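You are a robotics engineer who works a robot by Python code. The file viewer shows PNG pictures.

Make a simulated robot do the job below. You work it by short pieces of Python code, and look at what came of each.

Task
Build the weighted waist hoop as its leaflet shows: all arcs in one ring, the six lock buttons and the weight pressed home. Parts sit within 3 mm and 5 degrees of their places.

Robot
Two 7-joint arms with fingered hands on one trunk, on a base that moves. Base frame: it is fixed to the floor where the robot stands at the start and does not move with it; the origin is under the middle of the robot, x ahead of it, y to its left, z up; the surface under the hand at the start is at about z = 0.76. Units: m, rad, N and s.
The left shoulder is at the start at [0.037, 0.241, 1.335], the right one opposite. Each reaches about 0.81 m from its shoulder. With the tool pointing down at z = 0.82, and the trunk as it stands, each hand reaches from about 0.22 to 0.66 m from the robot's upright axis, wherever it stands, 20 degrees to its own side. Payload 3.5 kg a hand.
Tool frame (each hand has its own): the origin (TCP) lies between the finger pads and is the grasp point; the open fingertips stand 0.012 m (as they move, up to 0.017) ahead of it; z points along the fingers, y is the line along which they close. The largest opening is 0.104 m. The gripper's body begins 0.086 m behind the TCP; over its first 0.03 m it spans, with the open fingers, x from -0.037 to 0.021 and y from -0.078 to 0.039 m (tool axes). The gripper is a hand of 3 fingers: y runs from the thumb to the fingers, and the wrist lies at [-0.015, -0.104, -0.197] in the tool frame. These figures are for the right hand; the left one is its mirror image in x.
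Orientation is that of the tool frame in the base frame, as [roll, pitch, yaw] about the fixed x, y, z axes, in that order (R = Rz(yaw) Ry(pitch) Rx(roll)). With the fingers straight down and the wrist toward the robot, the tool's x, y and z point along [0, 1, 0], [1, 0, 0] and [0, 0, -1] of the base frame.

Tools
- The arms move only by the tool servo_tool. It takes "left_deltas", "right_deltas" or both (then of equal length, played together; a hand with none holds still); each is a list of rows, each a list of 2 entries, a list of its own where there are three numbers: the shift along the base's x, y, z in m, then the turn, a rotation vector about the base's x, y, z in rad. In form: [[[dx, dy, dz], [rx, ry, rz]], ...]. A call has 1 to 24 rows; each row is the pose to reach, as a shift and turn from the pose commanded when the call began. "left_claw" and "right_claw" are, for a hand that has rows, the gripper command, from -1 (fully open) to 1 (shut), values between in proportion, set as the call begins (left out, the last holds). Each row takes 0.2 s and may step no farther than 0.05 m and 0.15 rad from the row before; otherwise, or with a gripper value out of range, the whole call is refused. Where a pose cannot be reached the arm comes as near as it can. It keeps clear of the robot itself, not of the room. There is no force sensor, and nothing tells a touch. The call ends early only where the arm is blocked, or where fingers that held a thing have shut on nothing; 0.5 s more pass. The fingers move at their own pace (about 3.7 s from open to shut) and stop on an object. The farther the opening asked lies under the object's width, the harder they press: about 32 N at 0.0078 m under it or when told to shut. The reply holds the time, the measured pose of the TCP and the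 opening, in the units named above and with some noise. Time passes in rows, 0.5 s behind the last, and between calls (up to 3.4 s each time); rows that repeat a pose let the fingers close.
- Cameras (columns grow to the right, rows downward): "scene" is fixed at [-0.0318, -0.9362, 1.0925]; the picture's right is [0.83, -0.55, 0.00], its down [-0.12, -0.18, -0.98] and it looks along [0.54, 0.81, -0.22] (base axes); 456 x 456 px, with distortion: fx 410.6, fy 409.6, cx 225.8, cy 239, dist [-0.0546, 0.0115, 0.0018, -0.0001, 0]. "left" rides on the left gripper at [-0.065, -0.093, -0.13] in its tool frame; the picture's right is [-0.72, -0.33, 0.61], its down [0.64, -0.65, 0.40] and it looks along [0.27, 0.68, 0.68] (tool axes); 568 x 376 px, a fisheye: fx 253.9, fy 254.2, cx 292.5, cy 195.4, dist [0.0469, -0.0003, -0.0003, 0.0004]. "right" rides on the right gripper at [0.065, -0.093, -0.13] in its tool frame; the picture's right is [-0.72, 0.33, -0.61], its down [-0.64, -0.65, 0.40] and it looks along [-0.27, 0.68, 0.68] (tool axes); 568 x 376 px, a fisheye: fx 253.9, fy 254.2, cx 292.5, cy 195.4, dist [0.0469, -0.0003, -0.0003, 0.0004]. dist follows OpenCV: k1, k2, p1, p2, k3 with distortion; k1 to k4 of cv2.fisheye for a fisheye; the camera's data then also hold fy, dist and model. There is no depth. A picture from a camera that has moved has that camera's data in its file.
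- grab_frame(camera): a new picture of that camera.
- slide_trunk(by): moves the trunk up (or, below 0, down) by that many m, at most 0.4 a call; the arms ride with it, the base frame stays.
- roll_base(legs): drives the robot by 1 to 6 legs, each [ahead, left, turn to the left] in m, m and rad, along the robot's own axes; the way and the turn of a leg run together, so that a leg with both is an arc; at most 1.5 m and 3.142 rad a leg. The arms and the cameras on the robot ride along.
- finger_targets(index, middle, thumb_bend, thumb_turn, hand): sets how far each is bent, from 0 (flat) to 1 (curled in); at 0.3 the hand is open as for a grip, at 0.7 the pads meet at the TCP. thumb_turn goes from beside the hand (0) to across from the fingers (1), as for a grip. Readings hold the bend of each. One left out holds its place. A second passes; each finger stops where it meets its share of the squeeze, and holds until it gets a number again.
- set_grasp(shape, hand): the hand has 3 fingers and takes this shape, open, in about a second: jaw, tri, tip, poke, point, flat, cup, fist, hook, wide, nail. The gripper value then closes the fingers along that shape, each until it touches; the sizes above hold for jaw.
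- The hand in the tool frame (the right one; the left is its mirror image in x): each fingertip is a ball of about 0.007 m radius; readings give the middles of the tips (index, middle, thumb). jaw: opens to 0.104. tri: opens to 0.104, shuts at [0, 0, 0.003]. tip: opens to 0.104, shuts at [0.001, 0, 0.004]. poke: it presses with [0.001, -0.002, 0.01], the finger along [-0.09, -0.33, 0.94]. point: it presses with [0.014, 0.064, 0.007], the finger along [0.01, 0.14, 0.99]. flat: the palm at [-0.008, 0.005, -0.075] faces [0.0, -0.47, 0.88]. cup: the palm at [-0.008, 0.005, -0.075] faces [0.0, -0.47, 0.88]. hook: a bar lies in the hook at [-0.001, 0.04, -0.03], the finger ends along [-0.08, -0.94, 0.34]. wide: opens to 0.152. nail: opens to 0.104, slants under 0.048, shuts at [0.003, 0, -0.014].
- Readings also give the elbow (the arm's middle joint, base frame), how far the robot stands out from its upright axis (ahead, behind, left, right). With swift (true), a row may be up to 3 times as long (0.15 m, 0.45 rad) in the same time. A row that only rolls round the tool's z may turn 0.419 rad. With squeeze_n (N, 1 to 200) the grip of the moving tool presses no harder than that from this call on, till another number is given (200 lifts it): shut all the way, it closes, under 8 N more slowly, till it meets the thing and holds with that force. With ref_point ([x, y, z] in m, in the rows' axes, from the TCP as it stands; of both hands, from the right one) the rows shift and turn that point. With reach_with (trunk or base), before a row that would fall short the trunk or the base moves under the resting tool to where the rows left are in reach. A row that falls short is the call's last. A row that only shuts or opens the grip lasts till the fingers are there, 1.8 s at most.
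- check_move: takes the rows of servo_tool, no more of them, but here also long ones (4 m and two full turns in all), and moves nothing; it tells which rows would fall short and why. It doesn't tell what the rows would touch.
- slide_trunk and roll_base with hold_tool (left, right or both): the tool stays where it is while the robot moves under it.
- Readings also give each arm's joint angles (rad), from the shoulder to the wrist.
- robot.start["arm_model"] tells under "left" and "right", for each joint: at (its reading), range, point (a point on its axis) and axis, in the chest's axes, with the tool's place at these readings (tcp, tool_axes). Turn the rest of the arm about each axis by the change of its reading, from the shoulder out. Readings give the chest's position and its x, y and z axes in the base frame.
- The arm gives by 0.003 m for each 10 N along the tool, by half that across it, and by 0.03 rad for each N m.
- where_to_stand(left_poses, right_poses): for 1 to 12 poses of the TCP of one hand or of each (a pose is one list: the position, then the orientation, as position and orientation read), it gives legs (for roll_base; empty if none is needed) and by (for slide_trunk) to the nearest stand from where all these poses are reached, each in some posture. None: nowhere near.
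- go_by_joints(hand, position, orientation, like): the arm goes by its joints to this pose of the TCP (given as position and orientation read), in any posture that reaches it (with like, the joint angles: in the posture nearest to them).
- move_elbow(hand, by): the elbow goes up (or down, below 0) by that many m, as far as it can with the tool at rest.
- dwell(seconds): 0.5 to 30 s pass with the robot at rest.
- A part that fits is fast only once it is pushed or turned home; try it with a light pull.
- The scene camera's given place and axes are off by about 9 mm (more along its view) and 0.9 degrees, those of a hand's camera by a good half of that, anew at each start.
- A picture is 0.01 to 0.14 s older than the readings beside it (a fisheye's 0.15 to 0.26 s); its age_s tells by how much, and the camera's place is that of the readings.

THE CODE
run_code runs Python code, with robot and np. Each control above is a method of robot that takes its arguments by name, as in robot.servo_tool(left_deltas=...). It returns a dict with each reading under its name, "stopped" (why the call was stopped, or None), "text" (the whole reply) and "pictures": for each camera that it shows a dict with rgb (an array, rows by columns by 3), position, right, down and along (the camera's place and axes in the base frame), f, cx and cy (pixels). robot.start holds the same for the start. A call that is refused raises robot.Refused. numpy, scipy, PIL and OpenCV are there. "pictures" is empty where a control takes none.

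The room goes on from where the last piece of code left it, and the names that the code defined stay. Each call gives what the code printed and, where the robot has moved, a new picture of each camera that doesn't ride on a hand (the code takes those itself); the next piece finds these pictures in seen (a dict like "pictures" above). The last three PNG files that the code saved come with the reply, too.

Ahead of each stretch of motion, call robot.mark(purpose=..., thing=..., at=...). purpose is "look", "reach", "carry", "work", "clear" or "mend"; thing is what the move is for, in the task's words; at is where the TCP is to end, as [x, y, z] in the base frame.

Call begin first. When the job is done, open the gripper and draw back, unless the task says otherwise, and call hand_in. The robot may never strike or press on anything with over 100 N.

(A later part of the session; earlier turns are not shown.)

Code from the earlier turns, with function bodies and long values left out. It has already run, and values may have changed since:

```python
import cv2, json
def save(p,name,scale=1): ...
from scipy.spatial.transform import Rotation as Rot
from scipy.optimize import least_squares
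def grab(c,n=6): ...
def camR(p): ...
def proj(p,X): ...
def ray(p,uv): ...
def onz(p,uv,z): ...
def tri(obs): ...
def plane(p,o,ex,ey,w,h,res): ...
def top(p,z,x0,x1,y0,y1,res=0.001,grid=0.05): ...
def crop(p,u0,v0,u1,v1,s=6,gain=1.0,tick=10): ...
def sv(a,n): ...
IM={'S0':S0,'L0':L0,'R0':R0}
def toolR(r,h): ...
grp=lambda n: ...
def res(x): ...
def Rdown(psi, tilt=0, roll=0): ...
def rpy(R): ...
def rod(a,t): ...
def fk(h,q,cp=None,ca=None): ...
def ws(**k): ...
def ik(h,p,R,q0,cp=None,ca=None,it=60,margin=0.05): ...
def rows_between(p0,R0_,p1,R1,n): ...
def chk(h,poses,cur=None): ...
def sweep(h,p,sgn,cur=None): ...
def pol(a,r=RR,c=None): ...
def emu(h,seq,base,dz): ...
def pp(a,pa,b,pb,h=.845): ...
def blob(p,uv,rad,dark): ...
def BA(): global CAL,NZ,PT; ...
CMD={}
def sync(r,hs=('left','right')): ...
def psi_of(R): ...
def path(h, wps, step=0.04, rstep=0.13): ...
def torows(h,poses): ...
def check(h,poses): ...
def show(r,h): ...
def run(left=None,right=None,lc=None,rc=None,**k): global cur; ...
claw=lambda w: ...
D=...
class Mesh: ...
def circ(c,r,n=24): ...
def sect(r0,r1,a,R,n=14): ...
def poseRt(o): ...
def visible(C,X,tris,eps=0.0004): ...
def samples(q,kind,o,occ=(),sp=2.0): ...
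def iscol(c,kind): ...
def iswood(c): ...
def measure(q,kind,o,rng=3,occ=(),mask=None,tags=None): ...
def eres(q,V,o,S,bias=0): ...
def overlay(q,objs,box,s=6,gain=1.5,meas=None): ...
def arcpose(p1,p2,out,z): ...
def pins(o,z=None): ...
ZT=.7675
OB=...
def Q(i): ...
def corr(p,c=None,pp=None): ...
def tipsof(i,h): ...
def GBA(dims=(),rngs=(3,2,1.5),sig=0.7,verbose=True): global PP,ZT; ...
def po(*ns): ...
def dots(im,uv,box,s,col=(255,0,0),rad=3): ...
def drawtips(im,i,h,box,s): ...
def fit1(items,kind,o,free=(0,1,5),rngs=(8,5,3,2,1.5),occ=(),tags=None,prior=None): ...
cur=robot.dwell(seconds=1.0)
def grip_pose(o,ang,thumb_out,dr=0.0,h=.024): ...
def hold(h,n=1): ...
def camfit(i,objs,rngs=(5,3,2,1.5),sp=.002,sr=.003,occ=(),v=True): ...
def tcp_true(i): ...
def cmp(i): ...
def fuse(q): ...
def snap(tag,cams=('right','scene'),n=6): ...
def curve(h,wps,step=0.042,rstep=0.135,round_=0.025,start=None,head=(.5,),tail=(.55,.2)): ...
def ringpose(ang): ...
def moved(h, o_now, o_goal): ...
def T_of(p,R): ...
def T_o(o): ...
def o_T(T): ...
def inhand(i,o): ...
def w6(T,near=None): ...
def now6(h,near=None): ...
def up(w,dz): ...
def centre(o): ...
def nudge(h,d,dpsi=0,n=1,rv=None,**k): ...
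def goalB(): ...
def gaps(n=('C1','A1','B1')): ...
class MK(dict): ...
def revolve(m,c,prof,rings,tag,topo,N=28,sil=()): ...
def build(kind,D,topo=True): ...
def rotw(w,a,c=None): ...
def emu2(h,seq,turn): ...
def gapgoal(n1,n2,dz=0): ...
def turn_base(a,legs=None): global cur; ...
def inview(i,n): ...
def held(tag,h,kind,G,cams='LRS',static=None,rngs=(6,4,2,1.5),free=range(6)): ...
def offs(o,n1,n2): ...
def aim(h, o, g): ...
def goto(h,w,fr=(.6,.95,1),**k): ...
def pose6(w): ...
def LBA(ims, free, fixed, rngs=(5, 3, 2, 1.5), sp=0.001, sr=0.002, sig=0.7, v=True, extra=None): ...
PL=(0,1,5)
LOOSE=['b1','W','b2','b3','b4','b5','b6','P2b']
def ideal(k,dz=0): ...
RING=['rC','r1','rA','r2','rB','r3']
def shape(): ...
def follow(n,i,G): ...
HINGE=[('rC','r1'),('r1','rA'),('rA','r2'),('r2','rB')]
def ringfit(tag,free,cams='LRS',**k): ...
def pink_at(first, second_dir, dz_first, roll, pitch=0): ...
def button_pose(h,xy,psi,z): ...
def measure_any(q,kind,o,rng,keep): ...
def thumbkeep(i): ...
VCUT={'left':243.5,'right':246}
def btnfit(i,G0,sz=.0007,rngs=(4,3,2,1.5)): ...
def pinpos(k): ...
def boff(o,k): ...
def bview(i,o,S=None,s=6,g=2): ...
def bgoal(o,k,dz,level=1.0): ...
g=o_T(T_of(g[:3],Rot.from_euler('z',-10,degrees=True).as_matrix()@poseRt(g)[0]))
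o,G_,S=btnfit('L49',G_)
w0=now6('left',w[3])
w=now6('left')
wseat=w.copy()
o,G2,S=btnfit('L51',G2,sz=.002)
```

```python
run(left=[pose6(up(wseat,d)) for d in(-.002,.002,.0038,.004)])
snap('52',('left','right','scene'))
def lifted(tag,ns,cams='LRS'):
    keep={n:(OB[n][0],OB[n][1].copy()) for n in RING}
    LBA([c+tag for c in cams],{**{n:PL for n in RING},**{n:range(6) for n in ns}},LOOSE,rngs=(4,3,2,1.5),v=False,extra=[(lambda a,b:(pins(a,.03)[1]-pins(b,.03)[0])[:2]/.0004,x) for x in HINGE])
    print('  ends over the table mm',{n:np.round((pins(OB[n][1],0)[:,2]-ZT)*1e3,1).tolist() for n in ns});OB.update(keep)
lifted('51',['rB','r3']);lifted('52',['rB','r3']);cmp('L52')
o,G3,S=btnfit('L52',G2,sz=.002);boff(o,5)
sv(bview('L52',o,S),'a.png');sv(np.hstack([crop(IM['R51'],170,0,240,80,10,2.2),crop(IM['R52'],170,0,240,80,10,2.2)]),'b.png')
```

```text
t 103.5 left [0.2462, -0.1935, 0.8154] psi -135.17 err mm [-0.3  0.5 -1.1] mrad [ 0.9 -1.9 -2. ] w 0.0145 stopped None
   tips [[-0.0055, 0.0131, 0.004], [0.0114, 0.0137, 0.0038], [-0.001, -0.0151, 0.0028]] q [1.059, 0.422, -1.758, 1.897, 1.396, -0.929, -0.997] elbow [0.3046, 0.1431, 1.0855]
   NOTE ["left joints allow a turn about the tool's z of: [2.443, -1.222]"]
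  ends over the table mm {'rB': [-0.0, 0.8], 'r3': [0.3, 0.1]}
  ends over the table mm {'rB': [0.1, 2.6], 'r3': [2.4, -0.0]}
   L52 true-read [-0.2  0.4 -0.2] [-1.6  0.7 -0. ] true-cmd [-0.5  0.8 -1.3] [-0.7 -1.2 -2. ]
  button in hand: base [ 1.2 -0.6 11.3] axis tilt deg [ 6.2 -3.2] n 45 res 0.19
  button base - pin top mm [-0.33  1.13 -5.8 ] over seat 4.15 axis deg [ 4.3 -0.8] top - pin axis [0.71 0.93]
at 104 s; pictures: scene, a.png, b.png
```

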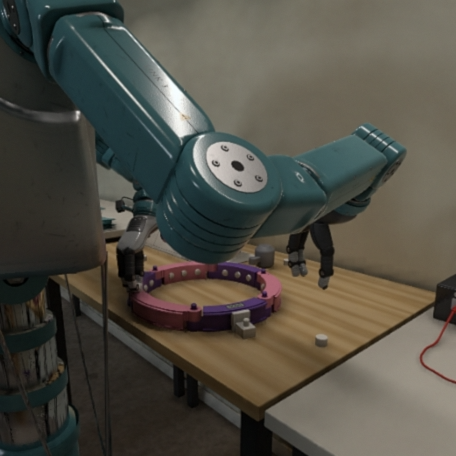

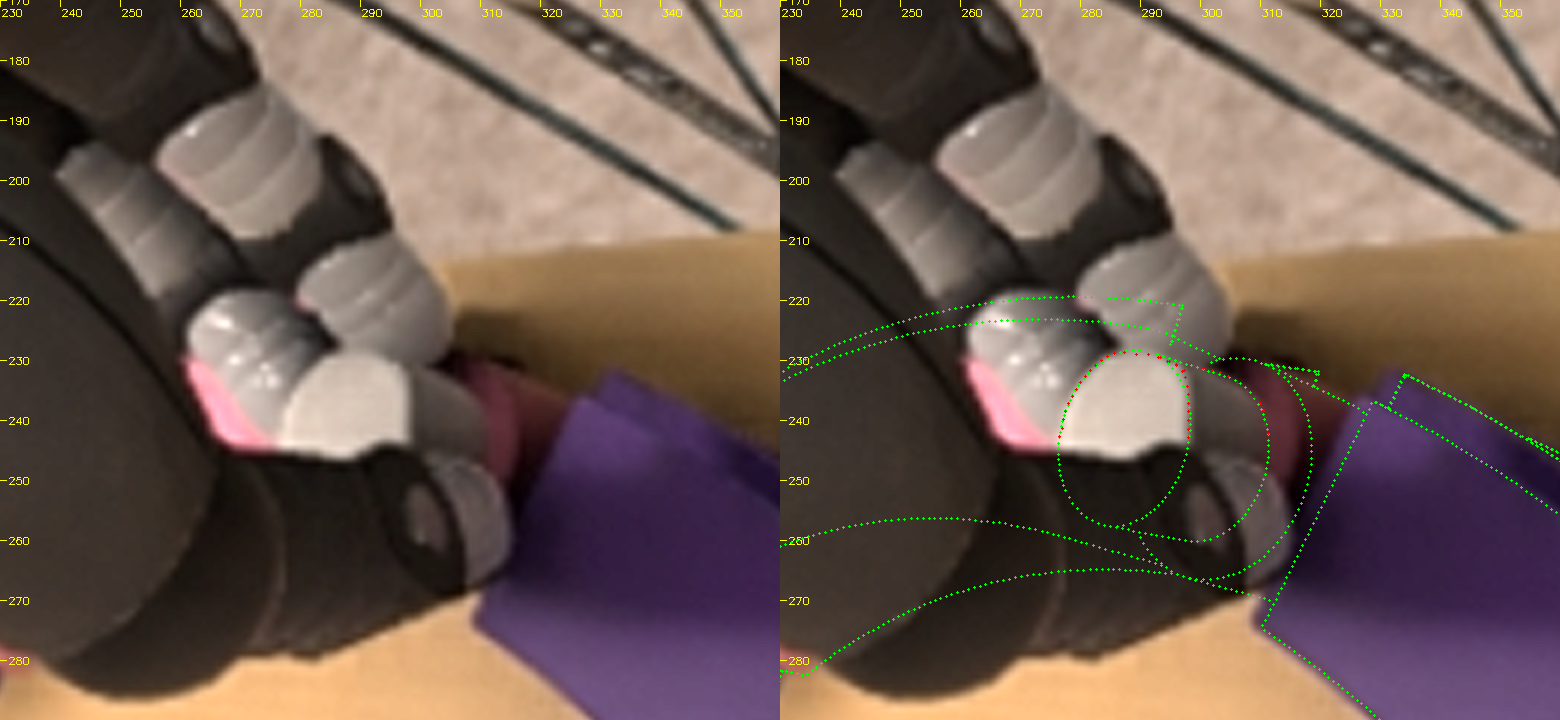

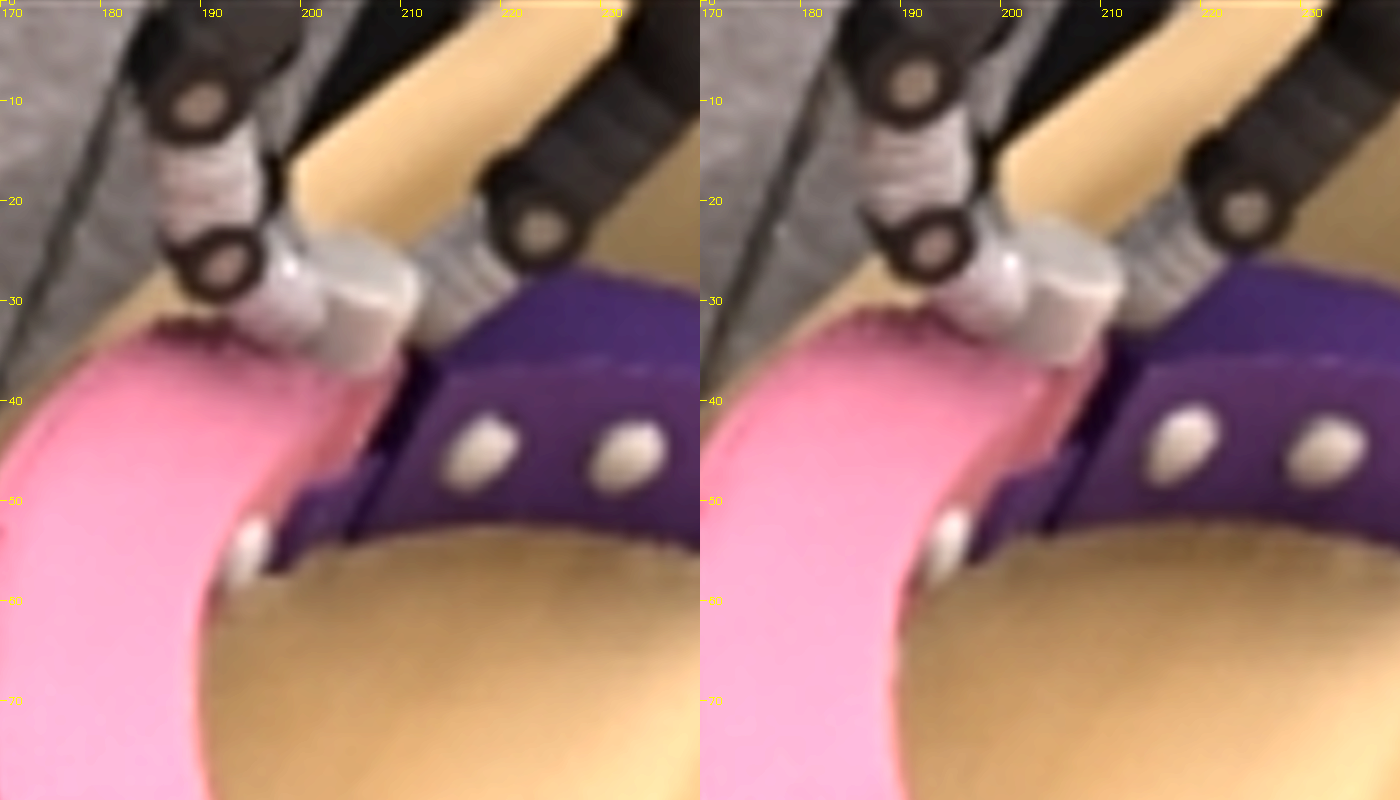

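```python
run(left=[pose6(up(wseat,d)) for d in(.001,0)])
run(left=hold('left'),lc=claw(.024))
w=button_pose('left',pinpos(5),wseat[3],.832);w[:3]-=Rdown(w[3])@[-.0005,.001,0]
run(left=curve('left',[w],step=.02,head=(.6,),tail=(.4,)))
run(left=hold('left'),lc=1)
snap('53',('left','right','scene'))
def seated(k): return np.r_[pinpos(k)[:2],ZT+D['Hp']+.001,0,0,0]
BUT={}
def butfit(tag,cams='LRS',v=False):
    ex=[(lambda a,b:(pins(a,.03)[1]-pins(b,.03)[0])[:2]/.0004,ns) for ns in HINGE]
    for n,k in BUT.items():
        a,j=[('rC',0),('rC',1),('rA',0),('rA',1),('rB',0),('rB',1)][k];ex.append((lambda o,b,j=j:(pins(o)[j]-b[:3])[:2]/.0003,(a,n)))
    LBA([c+tag for c in cams],{**{n:PL for n in RING},**{n:(0,1,2) for n in BUT}},LOOSE,extra=ex,rngs=(3,2,1.5),v=v);shape()
    print('  buttons: base over the arc mm',{n:round(float(OB[n][1][2]-ZT-D['Hp'])*1e3,2) for n in BUT},'off axis',{n:np.round((OB[n][1][:2]-pinpos(k)[:2])*1e3,1).tolist() for n,k in BUT.items()})
OB['k5']=('button',seated(5));BUT['k5']=5
butfit('53',v=True);cmp('L53')
sv(bview('L53',OB['k5'][1]),'a.png');sv(np.hstack([overlay(Q('R53'),[OB['k5']],(180,0,250,60),10,1.8),overlay(Q('S53'),[OB['k5']],(105,250,175,310),10,1.8)]),'b.png')
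```

```text
t 104.4 left [0.2459, -0.1934, 0.8118] psi -135.17 err mm [-0.6  0.6 -0.7] mrad [ 0.9 -1.9 -2. ] w 0.0157 stopped None
   tips [[-0.0066, 0.0125, 0.0037], [0.0111, 0.0139, 0.0032], [-0.001, -0.0151, 0.0028]] q [1.054, 0.419, -1.759, 1.887, 1.398, -0.927, -1.005] elbow [0.3063, 0.1422, 1.0859]
   NOTE ["left joints allow a turn about the tool's z of: [2.618, -1.222]"]
t 105.9 left [0.2459, -0.1934, 0.8117] psi -135.16 err mm [-0.6  0.6 -0.8] mrad [ 2.3 -3.3 -1.9] w 0.0245 stopped None
   tips [[-0.0059, 0.0193, 0.0043], [0.0108, 0.0195, 0.0033], [-0.0004, -0.0194, 0.0031]] q [1.054, 0.417, -1.759, 1.885, 1.396, -0.927, -1.004] elbow [0.3063, 0.1422, 1.0859]
   NOTE ["left joints allow a turn about the tool's z of: [2.618, -1.222]"]
t 106.6 left [0.2487, -0.1919, 0.8309] psi -135.15 err mm [ 0.6  0.9 -1.1] mrad [ 0.3  2.5 -1.7] w 0.0247 stopped None
   tips [[-0.0059, 0.0193, 0.0043], [0.0108, 0.0195, 0.0033], [0.0002, -0.02, 0.0027]] q [1.087, 0.415, -1.73, 1.895, 1.478, -0.981, -0.997] elbow [0.312, 0.1443, 1.0942]
   NOTE ["left joints allow a turn about the tool's z of: [2.618, -1.047]"]
t 108.4 left [0.2485, -0.1922, 0.8312] psi -135.26 err mm [ 0.4  0.6 -0.8] mrad [-1.1  1.1 -3.7] w 0.0003 stopped None
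   tips [[-0.0071, 0.003, 0.0037], [0.0113, 0.0018, 0.0028], [0.0, -0.005, 0.0024]] q [1.087, 0.415, -1.73, 1.895, 1.478, -0.981, -0.997] elbow [0.3087, 0.1412, 1.0923]
   NOTE ["left joints allow a turn about the tool's z of: [2.618, -1.047]"]
   L53 {'rC': (207, 0.12), 'r1': (12, 0.12), 'rB': (185, 0.09), 'r3': (61, 0.13), 'k5': (15, 0.28), 'b1': (47, 0.09)}
   R53 {'rC': (296, 0.07), 'r1': (66, 0.12), 'rA': (88, 0.11), 'r2': (133, 0.09), 'rB': (103, 0.08), 'r3': (154, 0.13), 'k5': (46, 0.22), 'b1': (50, 0.12), 'b4': (52, 0.05)}
   S53 {'rC': (173, 0.12), 'r1': (92, 0.14), 'rA': (74, 0.09), 'r2': (88, 0.14), 'rB': (50, 0.14), 'r3': (85, 0.15), 'k5': (35, 0.2)}
rC [ 0.3738 -0.3651  0.7602] [  0.     0.   -98.19]
r1 [ 0.5126 -0.3087  0.7602] [  0.     0.   -37.81]
rA [ 0.5343 -0.1602  0.7602] [ 0.    0.   21.31]
r2 [ 0.4169 -0.0674  0.7602] [ 0.    0.   81.96]
rB [ 0.2787 -0.1239  0.7602] [  0.     0.   142.51]
r3 [ 0.257  -0.2722  0.7602] [   0.      0.   -158.92]
k5 [ 0.249  -0.1957  0.8007] [0. 0. 0.]
  pins vs counter frame mm [[0.0, 0.0], [0.0, 0.0], [-0.8, 0.7], [0.4, 1.2], [0.8, 0.8], [2.2, -0.4]]
  parts vs counter frame {'rC': (0.0, 0.0), 'r1': (0.9, 0.38), 'rA': (0.8, -0.51), 'r2': (0.9, 0.14), 'rB': (1.3, 0.69), 'r3': (1.1, -0.73)}
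  best hexagon: centre [ 0.3956 -0.2163] turn 0.00 pin errors [0.6 0.6 1.3 0.8 0.5 1.9] radii [150.6 150.2 148.7 150.6 150.2 148.1]
  buttons: base over the arc mm {'k5': 0.89} off axis {'k5': [0.1, -0.0]}
   L53 true-read [-0.1  0.2  0.4] [-2.4 -0.4  0.7] true-cmd [ 0.3  0.7 -0.4] [-3.5  0.7 -3. ]
at 108 s; pictures: scene, a.png, b.png
```

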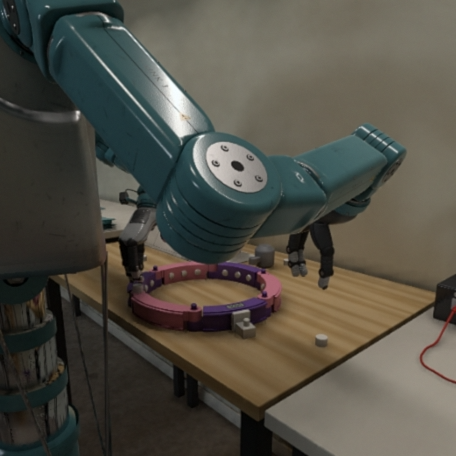

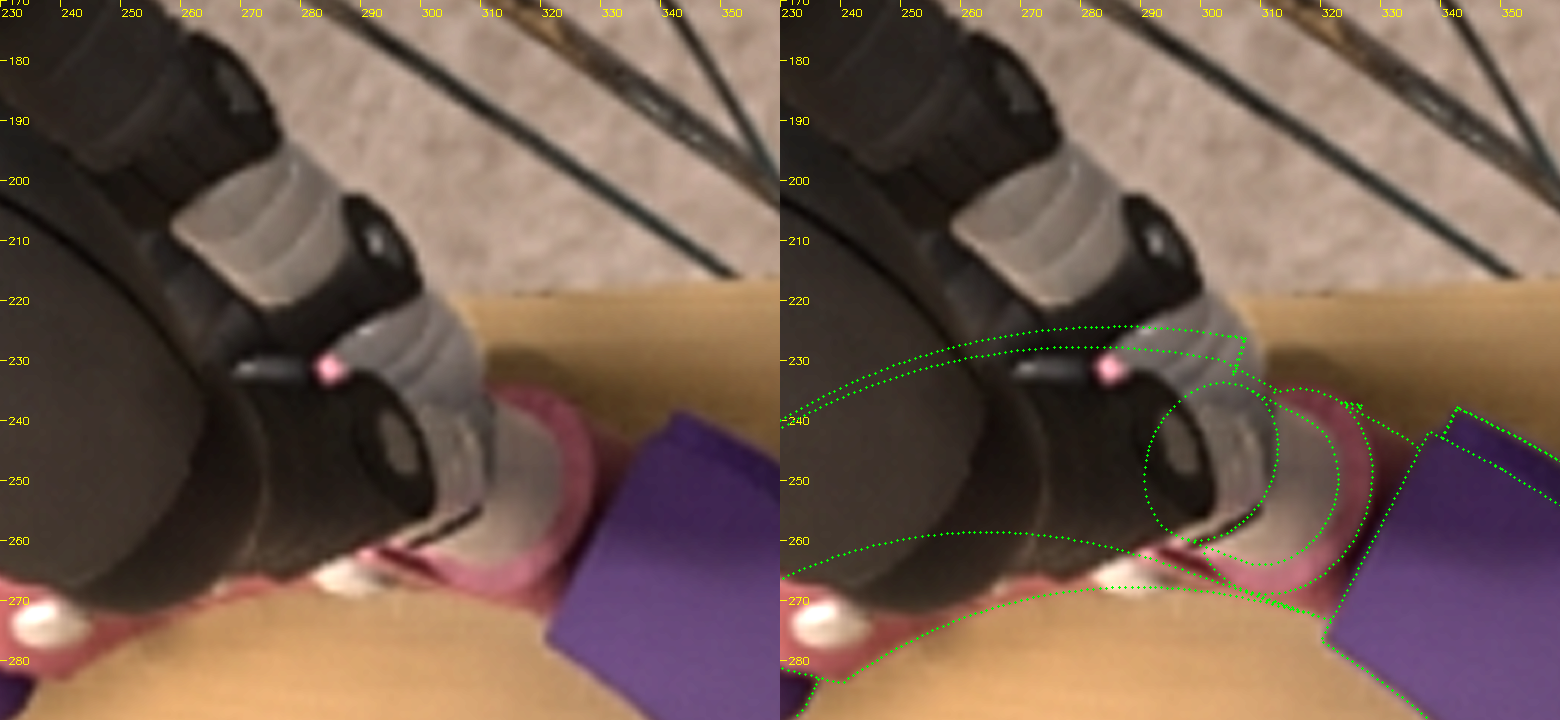

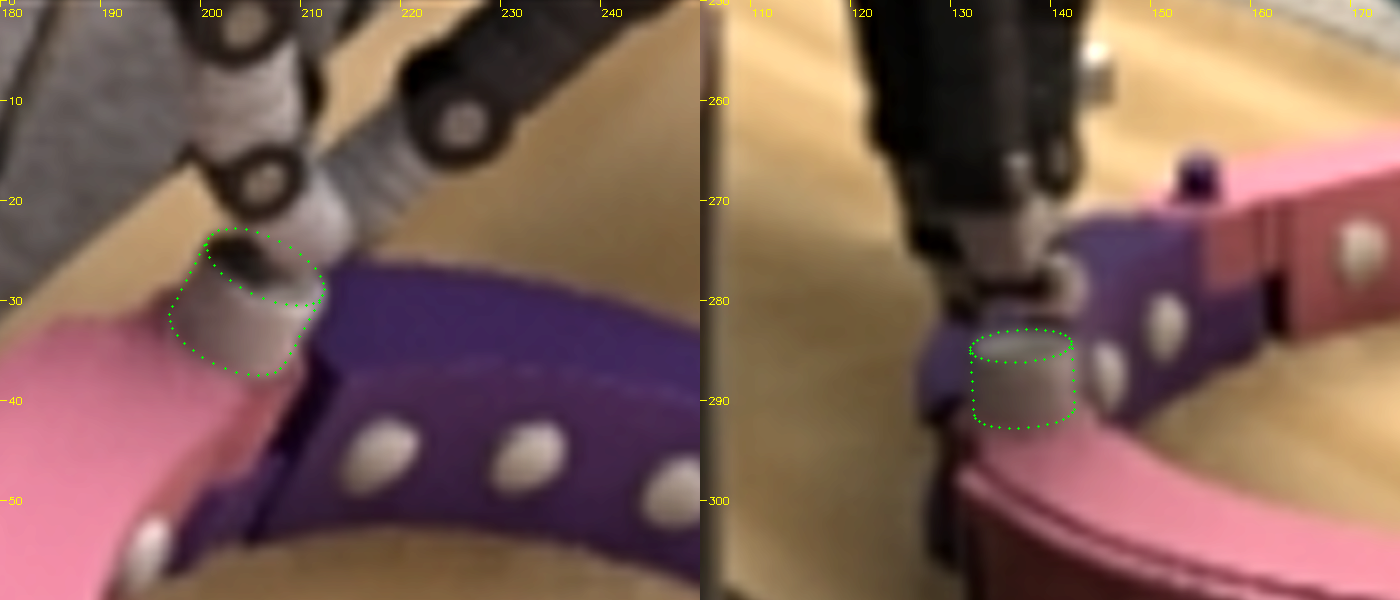

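```python
w=now6('left');w[:2]=(pinpos(5)-Rdown(w[3])@[.001,0,0])[:2]-[.0003,.0006]
run(left=[pose6(np.r_[w[:2],z,w[3:]]) for z in(.828,.824,.820,.8165,.815,.815)])
snap('54',('right','scene'))
run(left=[pose6(np.r_[w[:2],z,w[3:]]) for z in(.822,.830,.832)])
snap('55',('left','right','scene'))
butfit('55');cmp('L55')
sv(np.hstack([crop(IM[k],185,5,225,55,12,1.8) for k in('R53','R54','R55')]),'a.png')
```

```text
t 109.8 left [0.2467, -0.1942, 0.8266] psi -135.26 err mm [-1.2  1.4 11.6] mrad [-1.1  1.1 -3.7] w 0.0003 stopped None
   tips [[-0.0034, 0.0013, 0.003], [0.0109, -0.0014, 0.0007], [0.0028, -0.0058, 0.0021]] q [1.075, 0.4, -1.731, 1.873, 1.471, -0.977, -1.002] elbow [0.3074, 0.1385, 1.0918]
   NOTE ["left joints allow a turn about the tool's z of: [2.618, -1.222]"]
t 110.9 left [0.2489, -0.1951, 0.8303] psi -135.15 err mm [ 1.   0.5 -1.7] mrad [ 1.   1.8 -1.7] w 0.0003 stopped None
   tips [[-0.0041, 0.0018, 0.004], [0.0111, -0.0002, 0.0019], [0.0008, -0.0054, 0.0016]] q [1.098, 0.401, -1.744, 1.887, 1.48, -0.969, -0.99] elbow [0.3107, 0.1337, 1.0952]
   NOTE ["left joints allow a turn about the tool's z of: [2.618, -1.047]"]
  pins vs counter frame mm [[0.0, 0.0], [0.0, 0.0], [-0.1, 0.0], [1.7, 0.8], [1.9, 1.2], [3.3, 0.1]]
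  parts vs counter frame {'rC': (0.0, 0.0), 'r1': (0.3, 0.05), 'rA': (0.9, -0.76), 'r2': (2.0, -0.17), 'rB': (2.5, 0.68), 'r3': (1.7, -1.33)}
  best hexagon: centre [ 0.3955 -0.2164] turn -0.24 pin errors [1.  0.6 1.2 0.8 0.6 2.3] radii [151.  149.9 148.8 150.7 150.5 147.8]
  buttons: base over the arc mm {'k5': 1.13} off axis {'k5': [0.1, -0.1]}
   L55 true-read [-0.1  0.7 -0.1] [-1.7 -1.8 -1. ] true-cmd [ 0.8  1.2 -1.8] [-0.7  0.  -2.6]
at 111 s; pictures: scene, a.png
```

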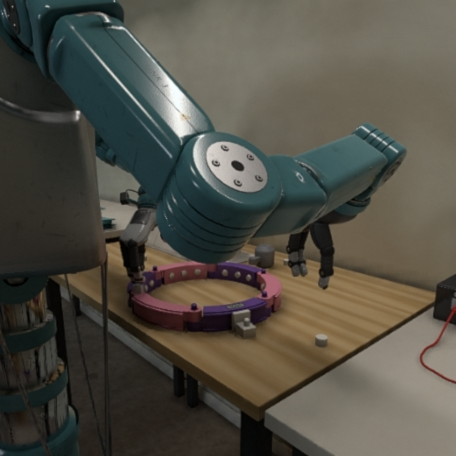

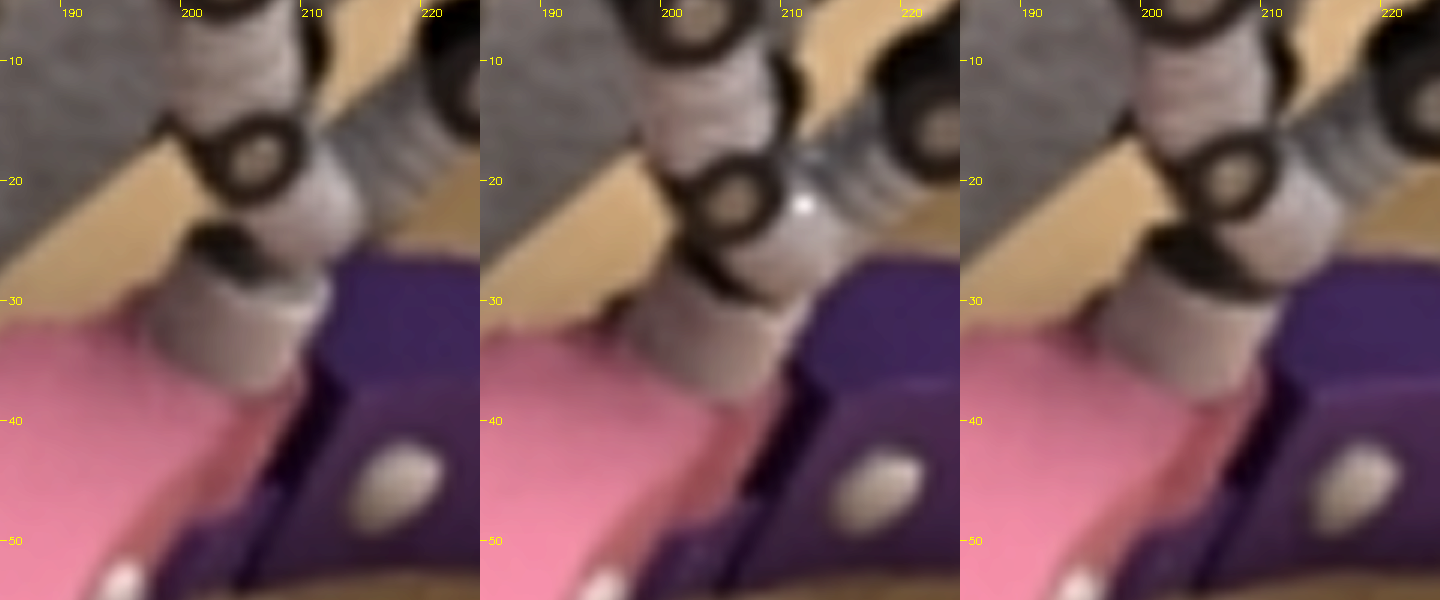

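```python
def fetch(h,n,psi,via=(),lift=.02,tag=None):
    w=button_pose(h,OB[n][1],psi,ZT+.0137);w0=now6(h,psi)
    robot.mark(purpose='reach',thing='lock button',at=list(map(float,w[:3])))
    wp=([up(w0,lift)] if lift else [])+list(via)+[up(w,.06),w]
    run(**{h:curve(h,wp,round_=[.012]*(lift>0)+[.06]*len(via)+[.03],tail=(.5,.2,.04)),h[0]+'c':claw(.034)})
    snap(tag,('left','right','scene'));i=h[0].upper()+tag
    old=OB[n][1].copy();o=fit1([i],'button',old,free=(0,1),rngs=(4,2)) if False else old
    o,G,S=btnfit(i,inhand(i,old),sz=.0004);print('  button vs known',np.round((o-old)[:3]*1e3,1));return o,G,S
o,G_,S=fetch('left','b6',-105,lift=.012,tag='56')
sv(bview('L56',o,S),'a.png')
```

```text
t 113.8 left [0.1961, 0.1376, 0.773] psi -105.24 err mm [ 0.9  2.7 -0.9] mrad [-0.1  2.1 -4.2] w 0.0355 stopped None
   tips [[-0.0062, 0.024, 0.0038], [0.0116, 0.0235, 0.0036], [-0.0008, -0.0254, 0.0031]] q [0.812, 1.428, -1.78, 1.925, 1.993, -0.602, -1.915] elbow [0.1119, 0.3362, 1.1983]
   NOTE ["left joints allow a turn about the tool's z of: [3.142, -0.524]"]
  button in hand: base [-0.1  0.6 12.9] axis tilt deg [-0.3  0.1] n 54 res 0.11
  button vs known [-1.   2.9 -0.1]
at 114 s; pictures: scene, a.png
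```

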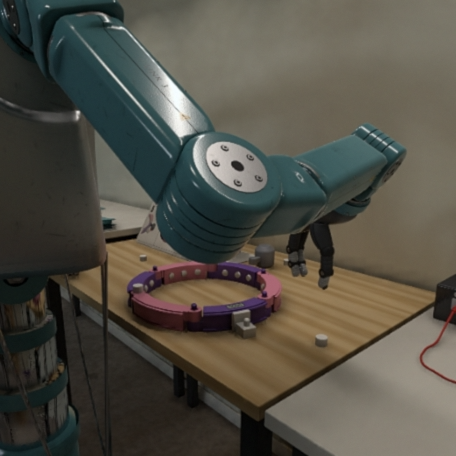

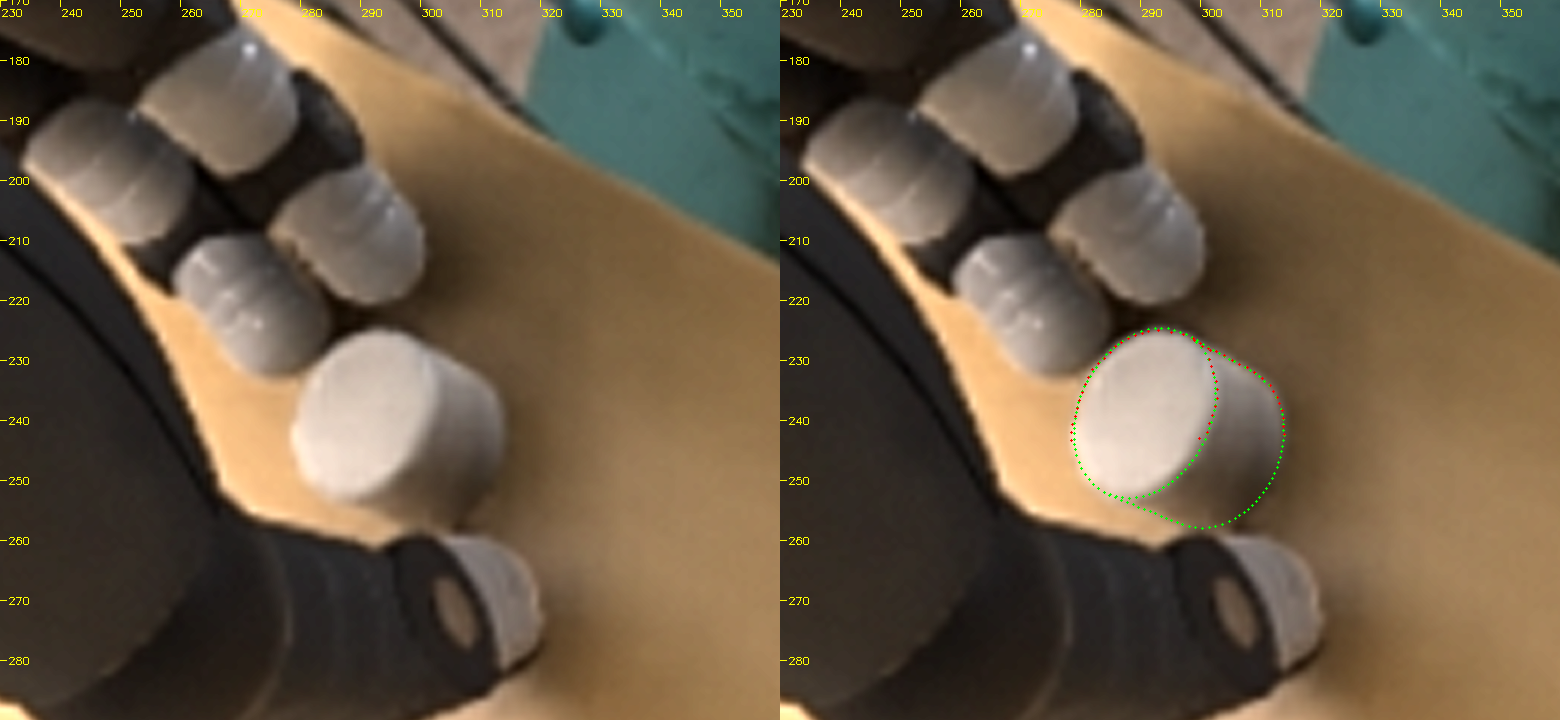

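```python
def upright(G):
    H_=G.copy();R=G[:3,:3];c=(G@[0,0,.009,1])[:3];H_[:3,:3]=Rot.from_rotvec(np.cross(R[:,2],[0,0,-1])).as_matrix()@R;H_[:3,3]=c-H_[:3,:3]@[0,0,.009];return H_
def pinch(h,G,tag):
    d=np.r_[G[0,3]-(.0017 if h=='left' else -.0017),G[1,3]-.0005,0];p,R=CMD[h]
    if np.linalg.norm(d)>.001:
        run(**{h:[(p+R@d,R)]*2,h[0]+'c':claw(.0125)},squeeze_n=16);G=G.copy();G[:3,3]-=d
        if cur[h+'_width']>.0185: run(**{h:hold(h),h[0]+'c':claw(.0125)})
    else: run(**{h:hold(h),h[0]+'c':claw(.0125)},squeeze_n=16)
    snap(tag,(h,));return btnfit(h[0].upper()+tag,upright(G),sz=.0004)
def bring(h,G,k,psi,tag,via=(),lift=.07,cams='LRS'):
    R=Rdown(psi);w=np.r_[pinpos(k)+[0,0,.0045]-R@G[:3,3],psi,0,0];w0=now6(h,psi)
    robot.mark(purpose='carry',thing='lock button',at=[float(w[0]),float(w[1]),.813])
    run(**{h:curve(h,[up(w0,lift)]+list(via)+[up(w,.016),w],round_=[.03]+[.06]*len(via)+[.012],tail=(.5,.15,.03))})
    return look(h,G,k,tag,cams)
def look(h,G,k,tag,cams='LRS',sz=.0005):
    snap(tag,('left','right','scene'));i=h[0].upper()+tag
    butfit(tag,cams);cmp(i);o,G,S=btnfit(i,upright(G),sz=sz);boff(o,k)
    sv(bview(i,o,S),'a.png');ims=[]
    for j in(('R' if h=='left' else 'L')+tag,'S'+tag):
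        u=np.round(proj(Q(j),o[:3])).astype(int);ims.append(overlay(Q(j),[('button',o)],(u[0]-35,u[1]-35,u[0]+35,u[1]+25),10,1.8))
    sv(np.hstack(ims),'b.png');return o,G,S
LOOSE.remove('b6')
o,G_,S=pinch('left',G_,'57')
assert .012<cur['left_width']<.019
o,G_,S=bring('left',G_,4,-80,'58')
```

```text
t 114.7 left [0.1937, 0.1352, 0.7738] psi -105.24 err mm [ 0.3 -0.1 -0.1] mrad [-0.1  2.1 -4.2] w 0.0199 stopped None
   tips [[-0.0063, 0.0164, 0.004], [0.011, 0.0163, 0.0044], [0.0001, -0.0182, 0.0033]] q [0.81, 1.429, -1.78, 1.93, 1.988, -0.599, -1.913] elbow [0.1133, 0.3421, 1.1984]
   NOTE ["left joints allow a turn about the tool's z of: [3.142, -0.524]"]
t 115.5 left [0.1936, 0.1352, 0.7739] psi -105.24 err mm [ 0.2 -0.1  0. ] mrad [-0.1  2.1 -4.2] w 0.0179 stopped None
   tips [[-0.0059, 0.013, 0.0035], [0.0114, 0.0147, 0.0038], [0.0001, -0.0153, 0.0025]] q [0.81, 1.429, -1.78, 1.932, 1.988, -0.597, -1.913] elbow [0.1133, 0.3421, 1.1984]
   NOTE ["left joints allow a turn about the tool's z of: [3.142, -0.524]"]
  button in hand: base [ 1.9  1.6 12.7] axis tilt deg [2.4 3.7] n 50 res 0.19
t 118.1 left [0.3363, -0.0753, 0.8267] psi -80.03 err mm [-1.2  0.2 -0.2] mrad [ 4.2  2.8 -0.5] w 0.0163 stopped None
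   tips [[-0.0071, 0.0132, 0.0027], [0.0112, 0.0157, 0.0041], [0.0015, -0.0145, 0.0027]] q [1.009, 0.922, -1.653, 2.056, 1.063, -0.621, -0.236] elbow [0.2293, 0.2681, 1.1262]
   NOTE ["left joints allow a turn about the tool's z of: [3.84, -2.443]"]
  pins vs counter frame mm [[0.0, 0.0], [0.0, 0.0], [0.1, 0.2], [1.9, 0.9], [2.0, 1.3], [3.5, 0.1]]
  parts vs counter frame {'rC': (0.0, 0.0), 'r1': (0.3, 0.01), 'rA': (1.1, -0.75), 'r2': (1.9, -0.2), 'rB': (2.6, 0.72), 'r3': (1.7, -1.31)}
  best hexagon: centre [ 0.3955 -0.2164] turn -0.23 pin errors [1.1 0.7 1.2 0.9 0.7 2.3] radii [151.1 149.9 148.9 150.8 150.5 147.7]
  buttons: base over the arc mm {'k5': 0.45} off axis {'k5': [-0.1, -0.1]}
   L58 true-read [ 1.6  1.2 -0.1] [-0.6 -1.1 -0.9] true-cmd [ 0.4  1.4 -0.3] [ 3.5  1.7 -1.5]
  button in hand: base [ 2.4  1.1 12.5] axis tilt deg [3.7 3.2] n 46 res 0.18
  button base - pin top mm [0.87 1.91 4.29] over seat 14.23 axis deg [ 4.3 -2.7] top - pin axis [1.93 1.24]
at 118 s; pictures: scene, a.png, b.png
```

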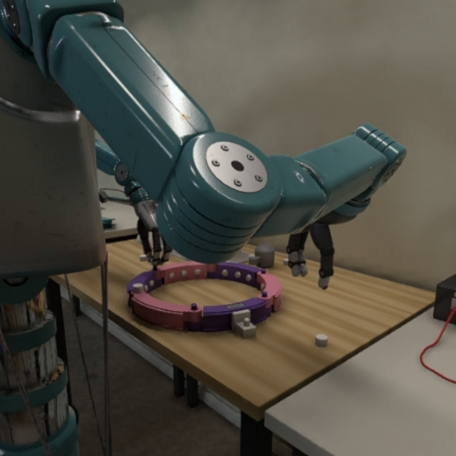

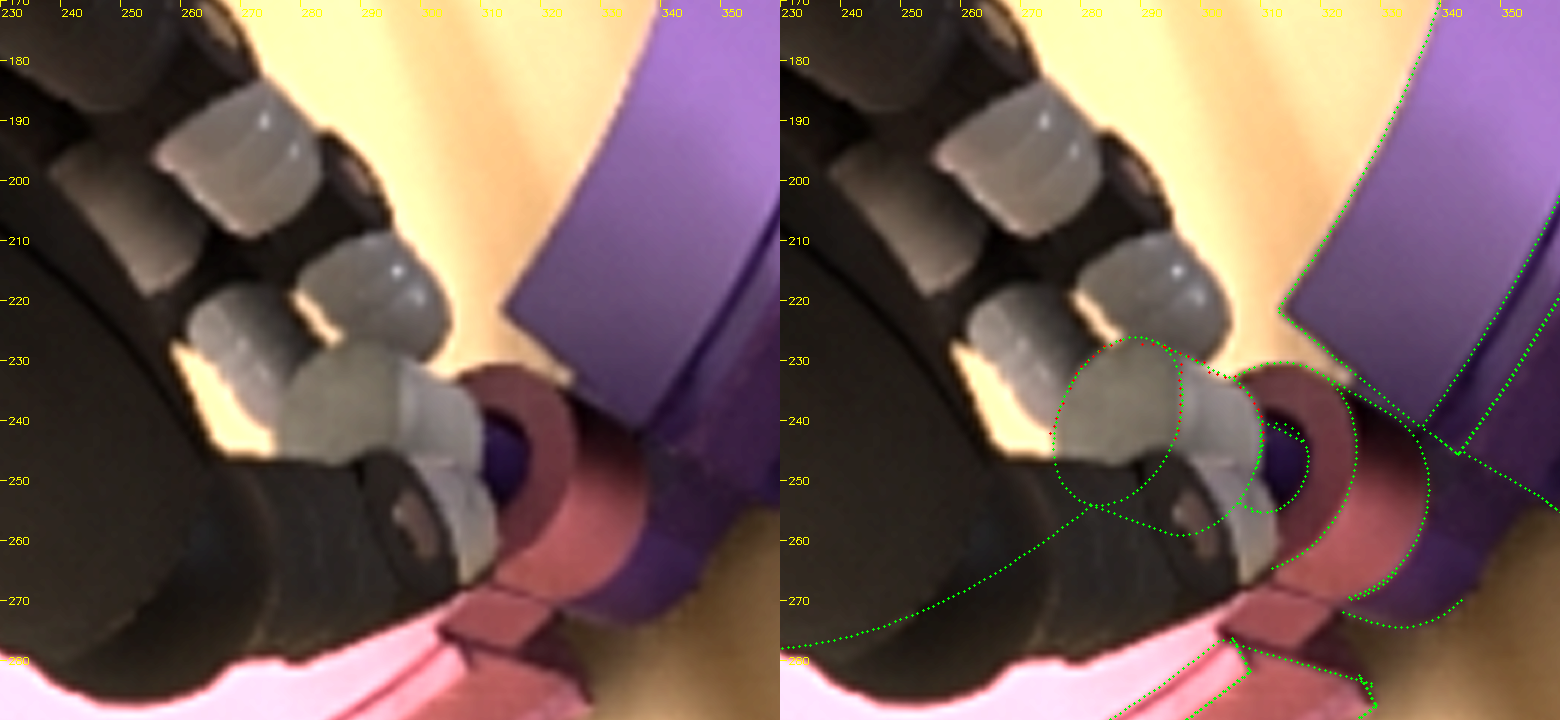

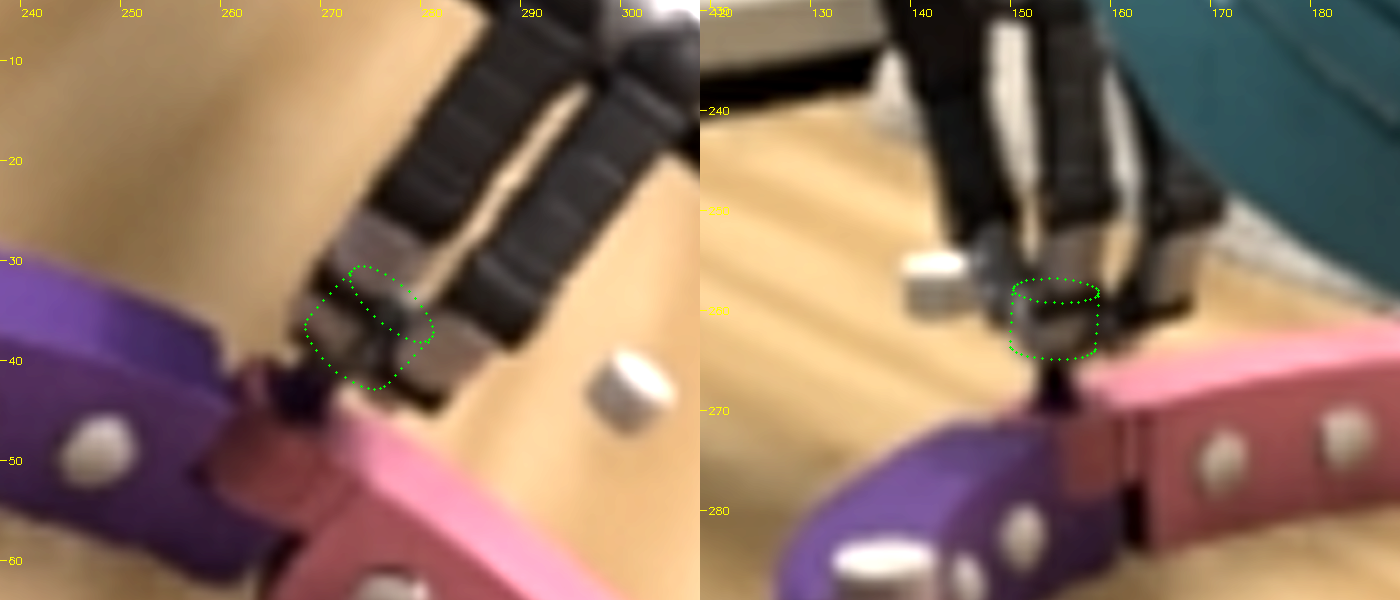

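```python
def insert(h,o,k,drag=(0,0),depth=.0112):
    w=aim(h,o,bgoal(o,k,.002,.5));w0=now6(h,w[3]);dr=np.r_[drag,0,0,0,0]*1e-3
    w[:2]-=.5*.004*poseRt(o)[0][:2,2]
    robot.mark(purpose='work',thing='lock button',at=[float(w[0]),float(w[1]),.812])
    run(**{h:[pose6(v) for v in(w0+(w-w0)*.8,w,up(w,-.003),up(w,-.006),up(w,-.0085)+dr*.6,up(w,-depth+.0005)+dr,up(w,-depth)+dr)]})
def presspull(h,k,tag,push=.006):
    w=now6(h)
    run(**{h:[pose6(up(w,d)) for d in(-push/2,-push,-push,-push)]})
    run(**{h:[pose6(up(w,d)) for d in(-.002,.002,.0034,.0035)]})
    snap(tag,('left','right','scene'));lifted(tag,[RING[k-1],RING[k]]);return w
def letgo(h,w,k):
    run(**{h:[pose6(up(w,0))]})
    robot.mark(purpose='clear',thing='lock button',at=[float(w[0]),float(w[1]),.84])
    run(**{h:hold(h),h[0]+'c':claw(.028)})
    OB['k%d'%k]=('button',seated(k));BUT['k%d'%k]=k
insert('left',o,4,(-1.6,-1.0))
o,G2,S=look('left',G_,4,'59',sz=.0015)
```

```text
t 120.0 left [0.3344, -0.0776, 0.8142] psi -80.14 err mm [0.  0.4 0.9] mrad [ 3.4  0.5 -1.9] w 0.0159 stopped None
   tips [[-0.0059, 0.0119, 0.0032], [0.0103, 0.0142, 0.004], [-0.0003, -0.0142, 0.0018]] q [0.955, 0.925, -1.651, 2.046, 0.984, -0.56, -0.23] elbow [0.224, 0.2725, 1.1189]
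   NOTE ["left joints allow a turn about the tool's z of: [4.014, -2.618]"]
  pins vs counter frame mm [[0.0, 0.0], [0.0, 0.0], [0.0, 0.2], [1.8, 0.9], [1.5, 1.1], [3.0, -0.1]]
  parts vs counter frame {'rC': (0.0, 0.0), 'r1': (0.2, 0.05), 'rA': (1.1, -0.74), 'r2': (1.8, -0.24), 'rB': (2.1, 0.72), 'r3': (1.6, -1.15)}
  best hexagon: centre [ 0.3953 -0.2164] turn -0.18 pin errors [0.9 0.6 1.  0.9 0.6 2.1] radii [150.9 149.9 149.  150.9 150.5 148. ]
  buttons: base over the arc mm {'k5': 0.5} off axis {'k5': [-0.1, -0.1]}
   L59 true-read [ 0.9  1.4 -0.5] [-1.8 -0.5  0.4] true-cmd [0.9 1.8 0.4] [ 1.6  0.  -1.5]
  button in hand: base [ 2.4  1.7 12.5] axis tilt deg [ 1.9 -2.9] n 49 res 0.09
  button base - pin top mm [-0.61 -0.88 -8.41] over seat 1.53 axis deg [-0.8  4.4] top - pin axis [-0.8  0.2]
at 120 s; pictures: scene, a.png, b.png
```

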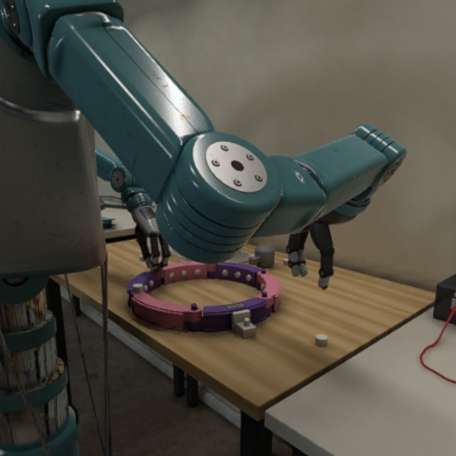

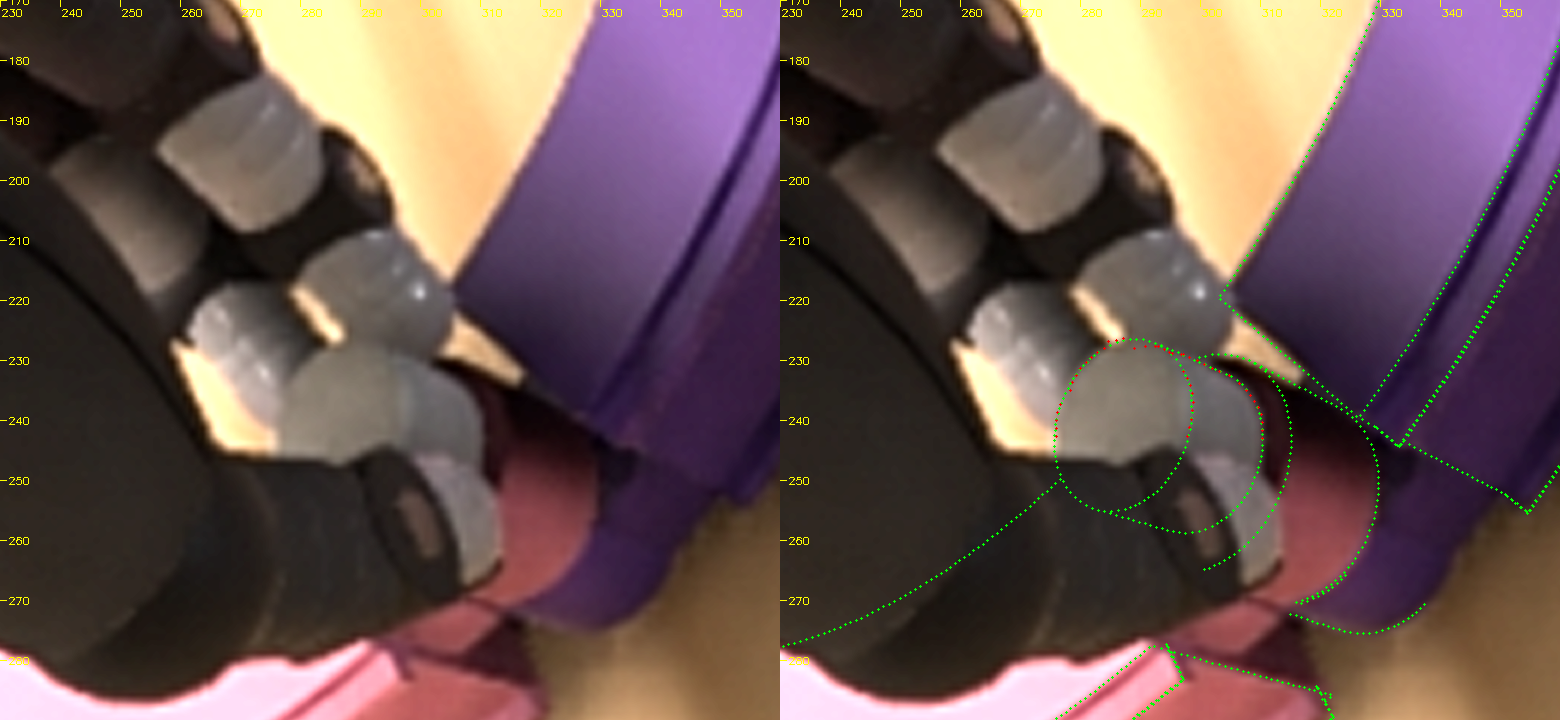

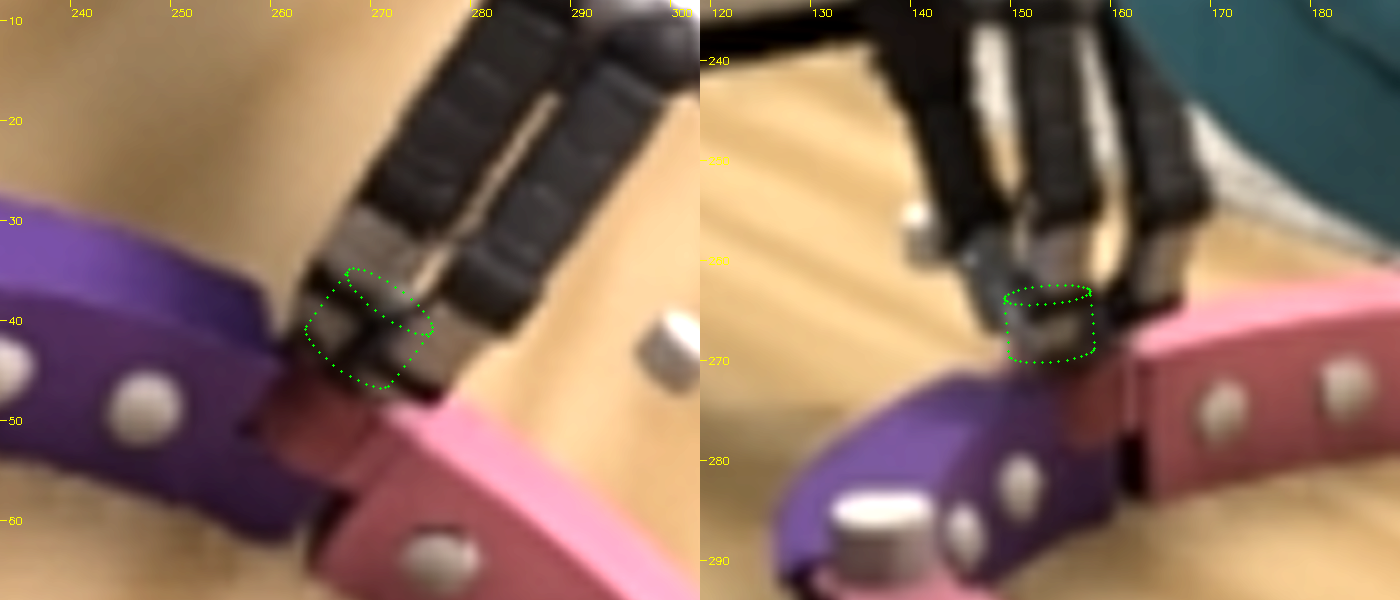

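```python
def lifted(tag,ns,cams='LRS'):
    keep={n:(OB[n][0],OB[n][1].copy()) for n in RING}
    LBA([c+tag for c in cams],{**{n:PL for n in RING},**{n:range(6) for n in ns}},LOOSE,rngs=(4,3,2,1.5),v=False,extra=[(lambda a,b:(pins(a,.03)[1]-pins(b,.03)[0])[:2]/.0004,x) for x in HINGE])
    print('  ends over the table mm',{n:np.round((pins(OB[n][1],0)[:,2]-ZT)*1e3,1).tolist() for n in ns})
    for n in ns: OB[n][1][2:5]=[ZT,0,0]
    shape()
wseat=presspull('left',4,'60')
o,G3,S=btnfit('L60',upright(G2),sz=.001);boff(o,4)
```

```text
t 120.9 left [0.3336, -0.0778, 0.812] psi -80.03 err mm [-0.8  0.2  4.7] mrad [-0.7  0.8 -0. ] w 0.0175 stopped None
   tips [[-0.0059, 0.0119, 0.0032], [0.0121, 0.014, 0.0036], [-0.0003, -0.0142, 0.0018]] q [0.949, 0.922, -1.651, 2.037, 0.981, -0.55, -0.234] elbow [0.2253, 0.2681, 1.1189]
   NOTE ["left joints allow a turn about the tool's z of: [4.014, -2.618]"]
t 121.8 left [0.333, -0.0773, 0.8149] psi -80.13 err mm [-1.4  0.7 -1.9] mrad [ 2.7  4.5 -1.9] w 0.0172 stopped None
   tips [[-0.0063, 0.0132, 0.0036], [0.0123, 0.0148, 0.0029], [-0.0003, -0.0142, 0.0018]] q [0.955, 0.929, -1.648, 2.051, 0.984, -0.565, -0.229] elbow [0.2254, 0.2707, 1.1209]
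   NOTE ["left joints allow a turn about the tool's z of: [4.014, -2.443]"]
  ends over the table mm {'r2': [0.1, 1.3], 'rB': [1.4, 0.6]}
  pins vs counter frame mm [[0.0, 0.0], [0.0, 0.0], [-0.0, 0.6], [0.7, 0.9], [0.3, 1.3], [2.4, -0.2]]
  parts vs counter frame {'rC': (0.0, 0.0), 'r1': (0.4, 0.12), 'rA': (0.8, -0.32), 'r2': (0.7, -0.17), 'rB': (1.2, 0.99), 'r3': (1.0, -0.71)}
  best hexagon: centre [ 0.3948 -0.2163] turn -0.02 pin errors [0.7 0.7 0.6 0.5 0.9 2. ] radii [150.7 150.2 149.4 150.5 150.9 148.1]
  button in hand: base [ 2.1  1.6 12.1] axis tilt deg [ 2.2 -4.3] n 47 res 0.15
  button base - pin top mm [-1.37 -0.3  -7.66] over seat 2.29 axis deg [-0.5  5.8] top - pin axis [-1.48  1.12]
at 122 s; pictures: scene
```

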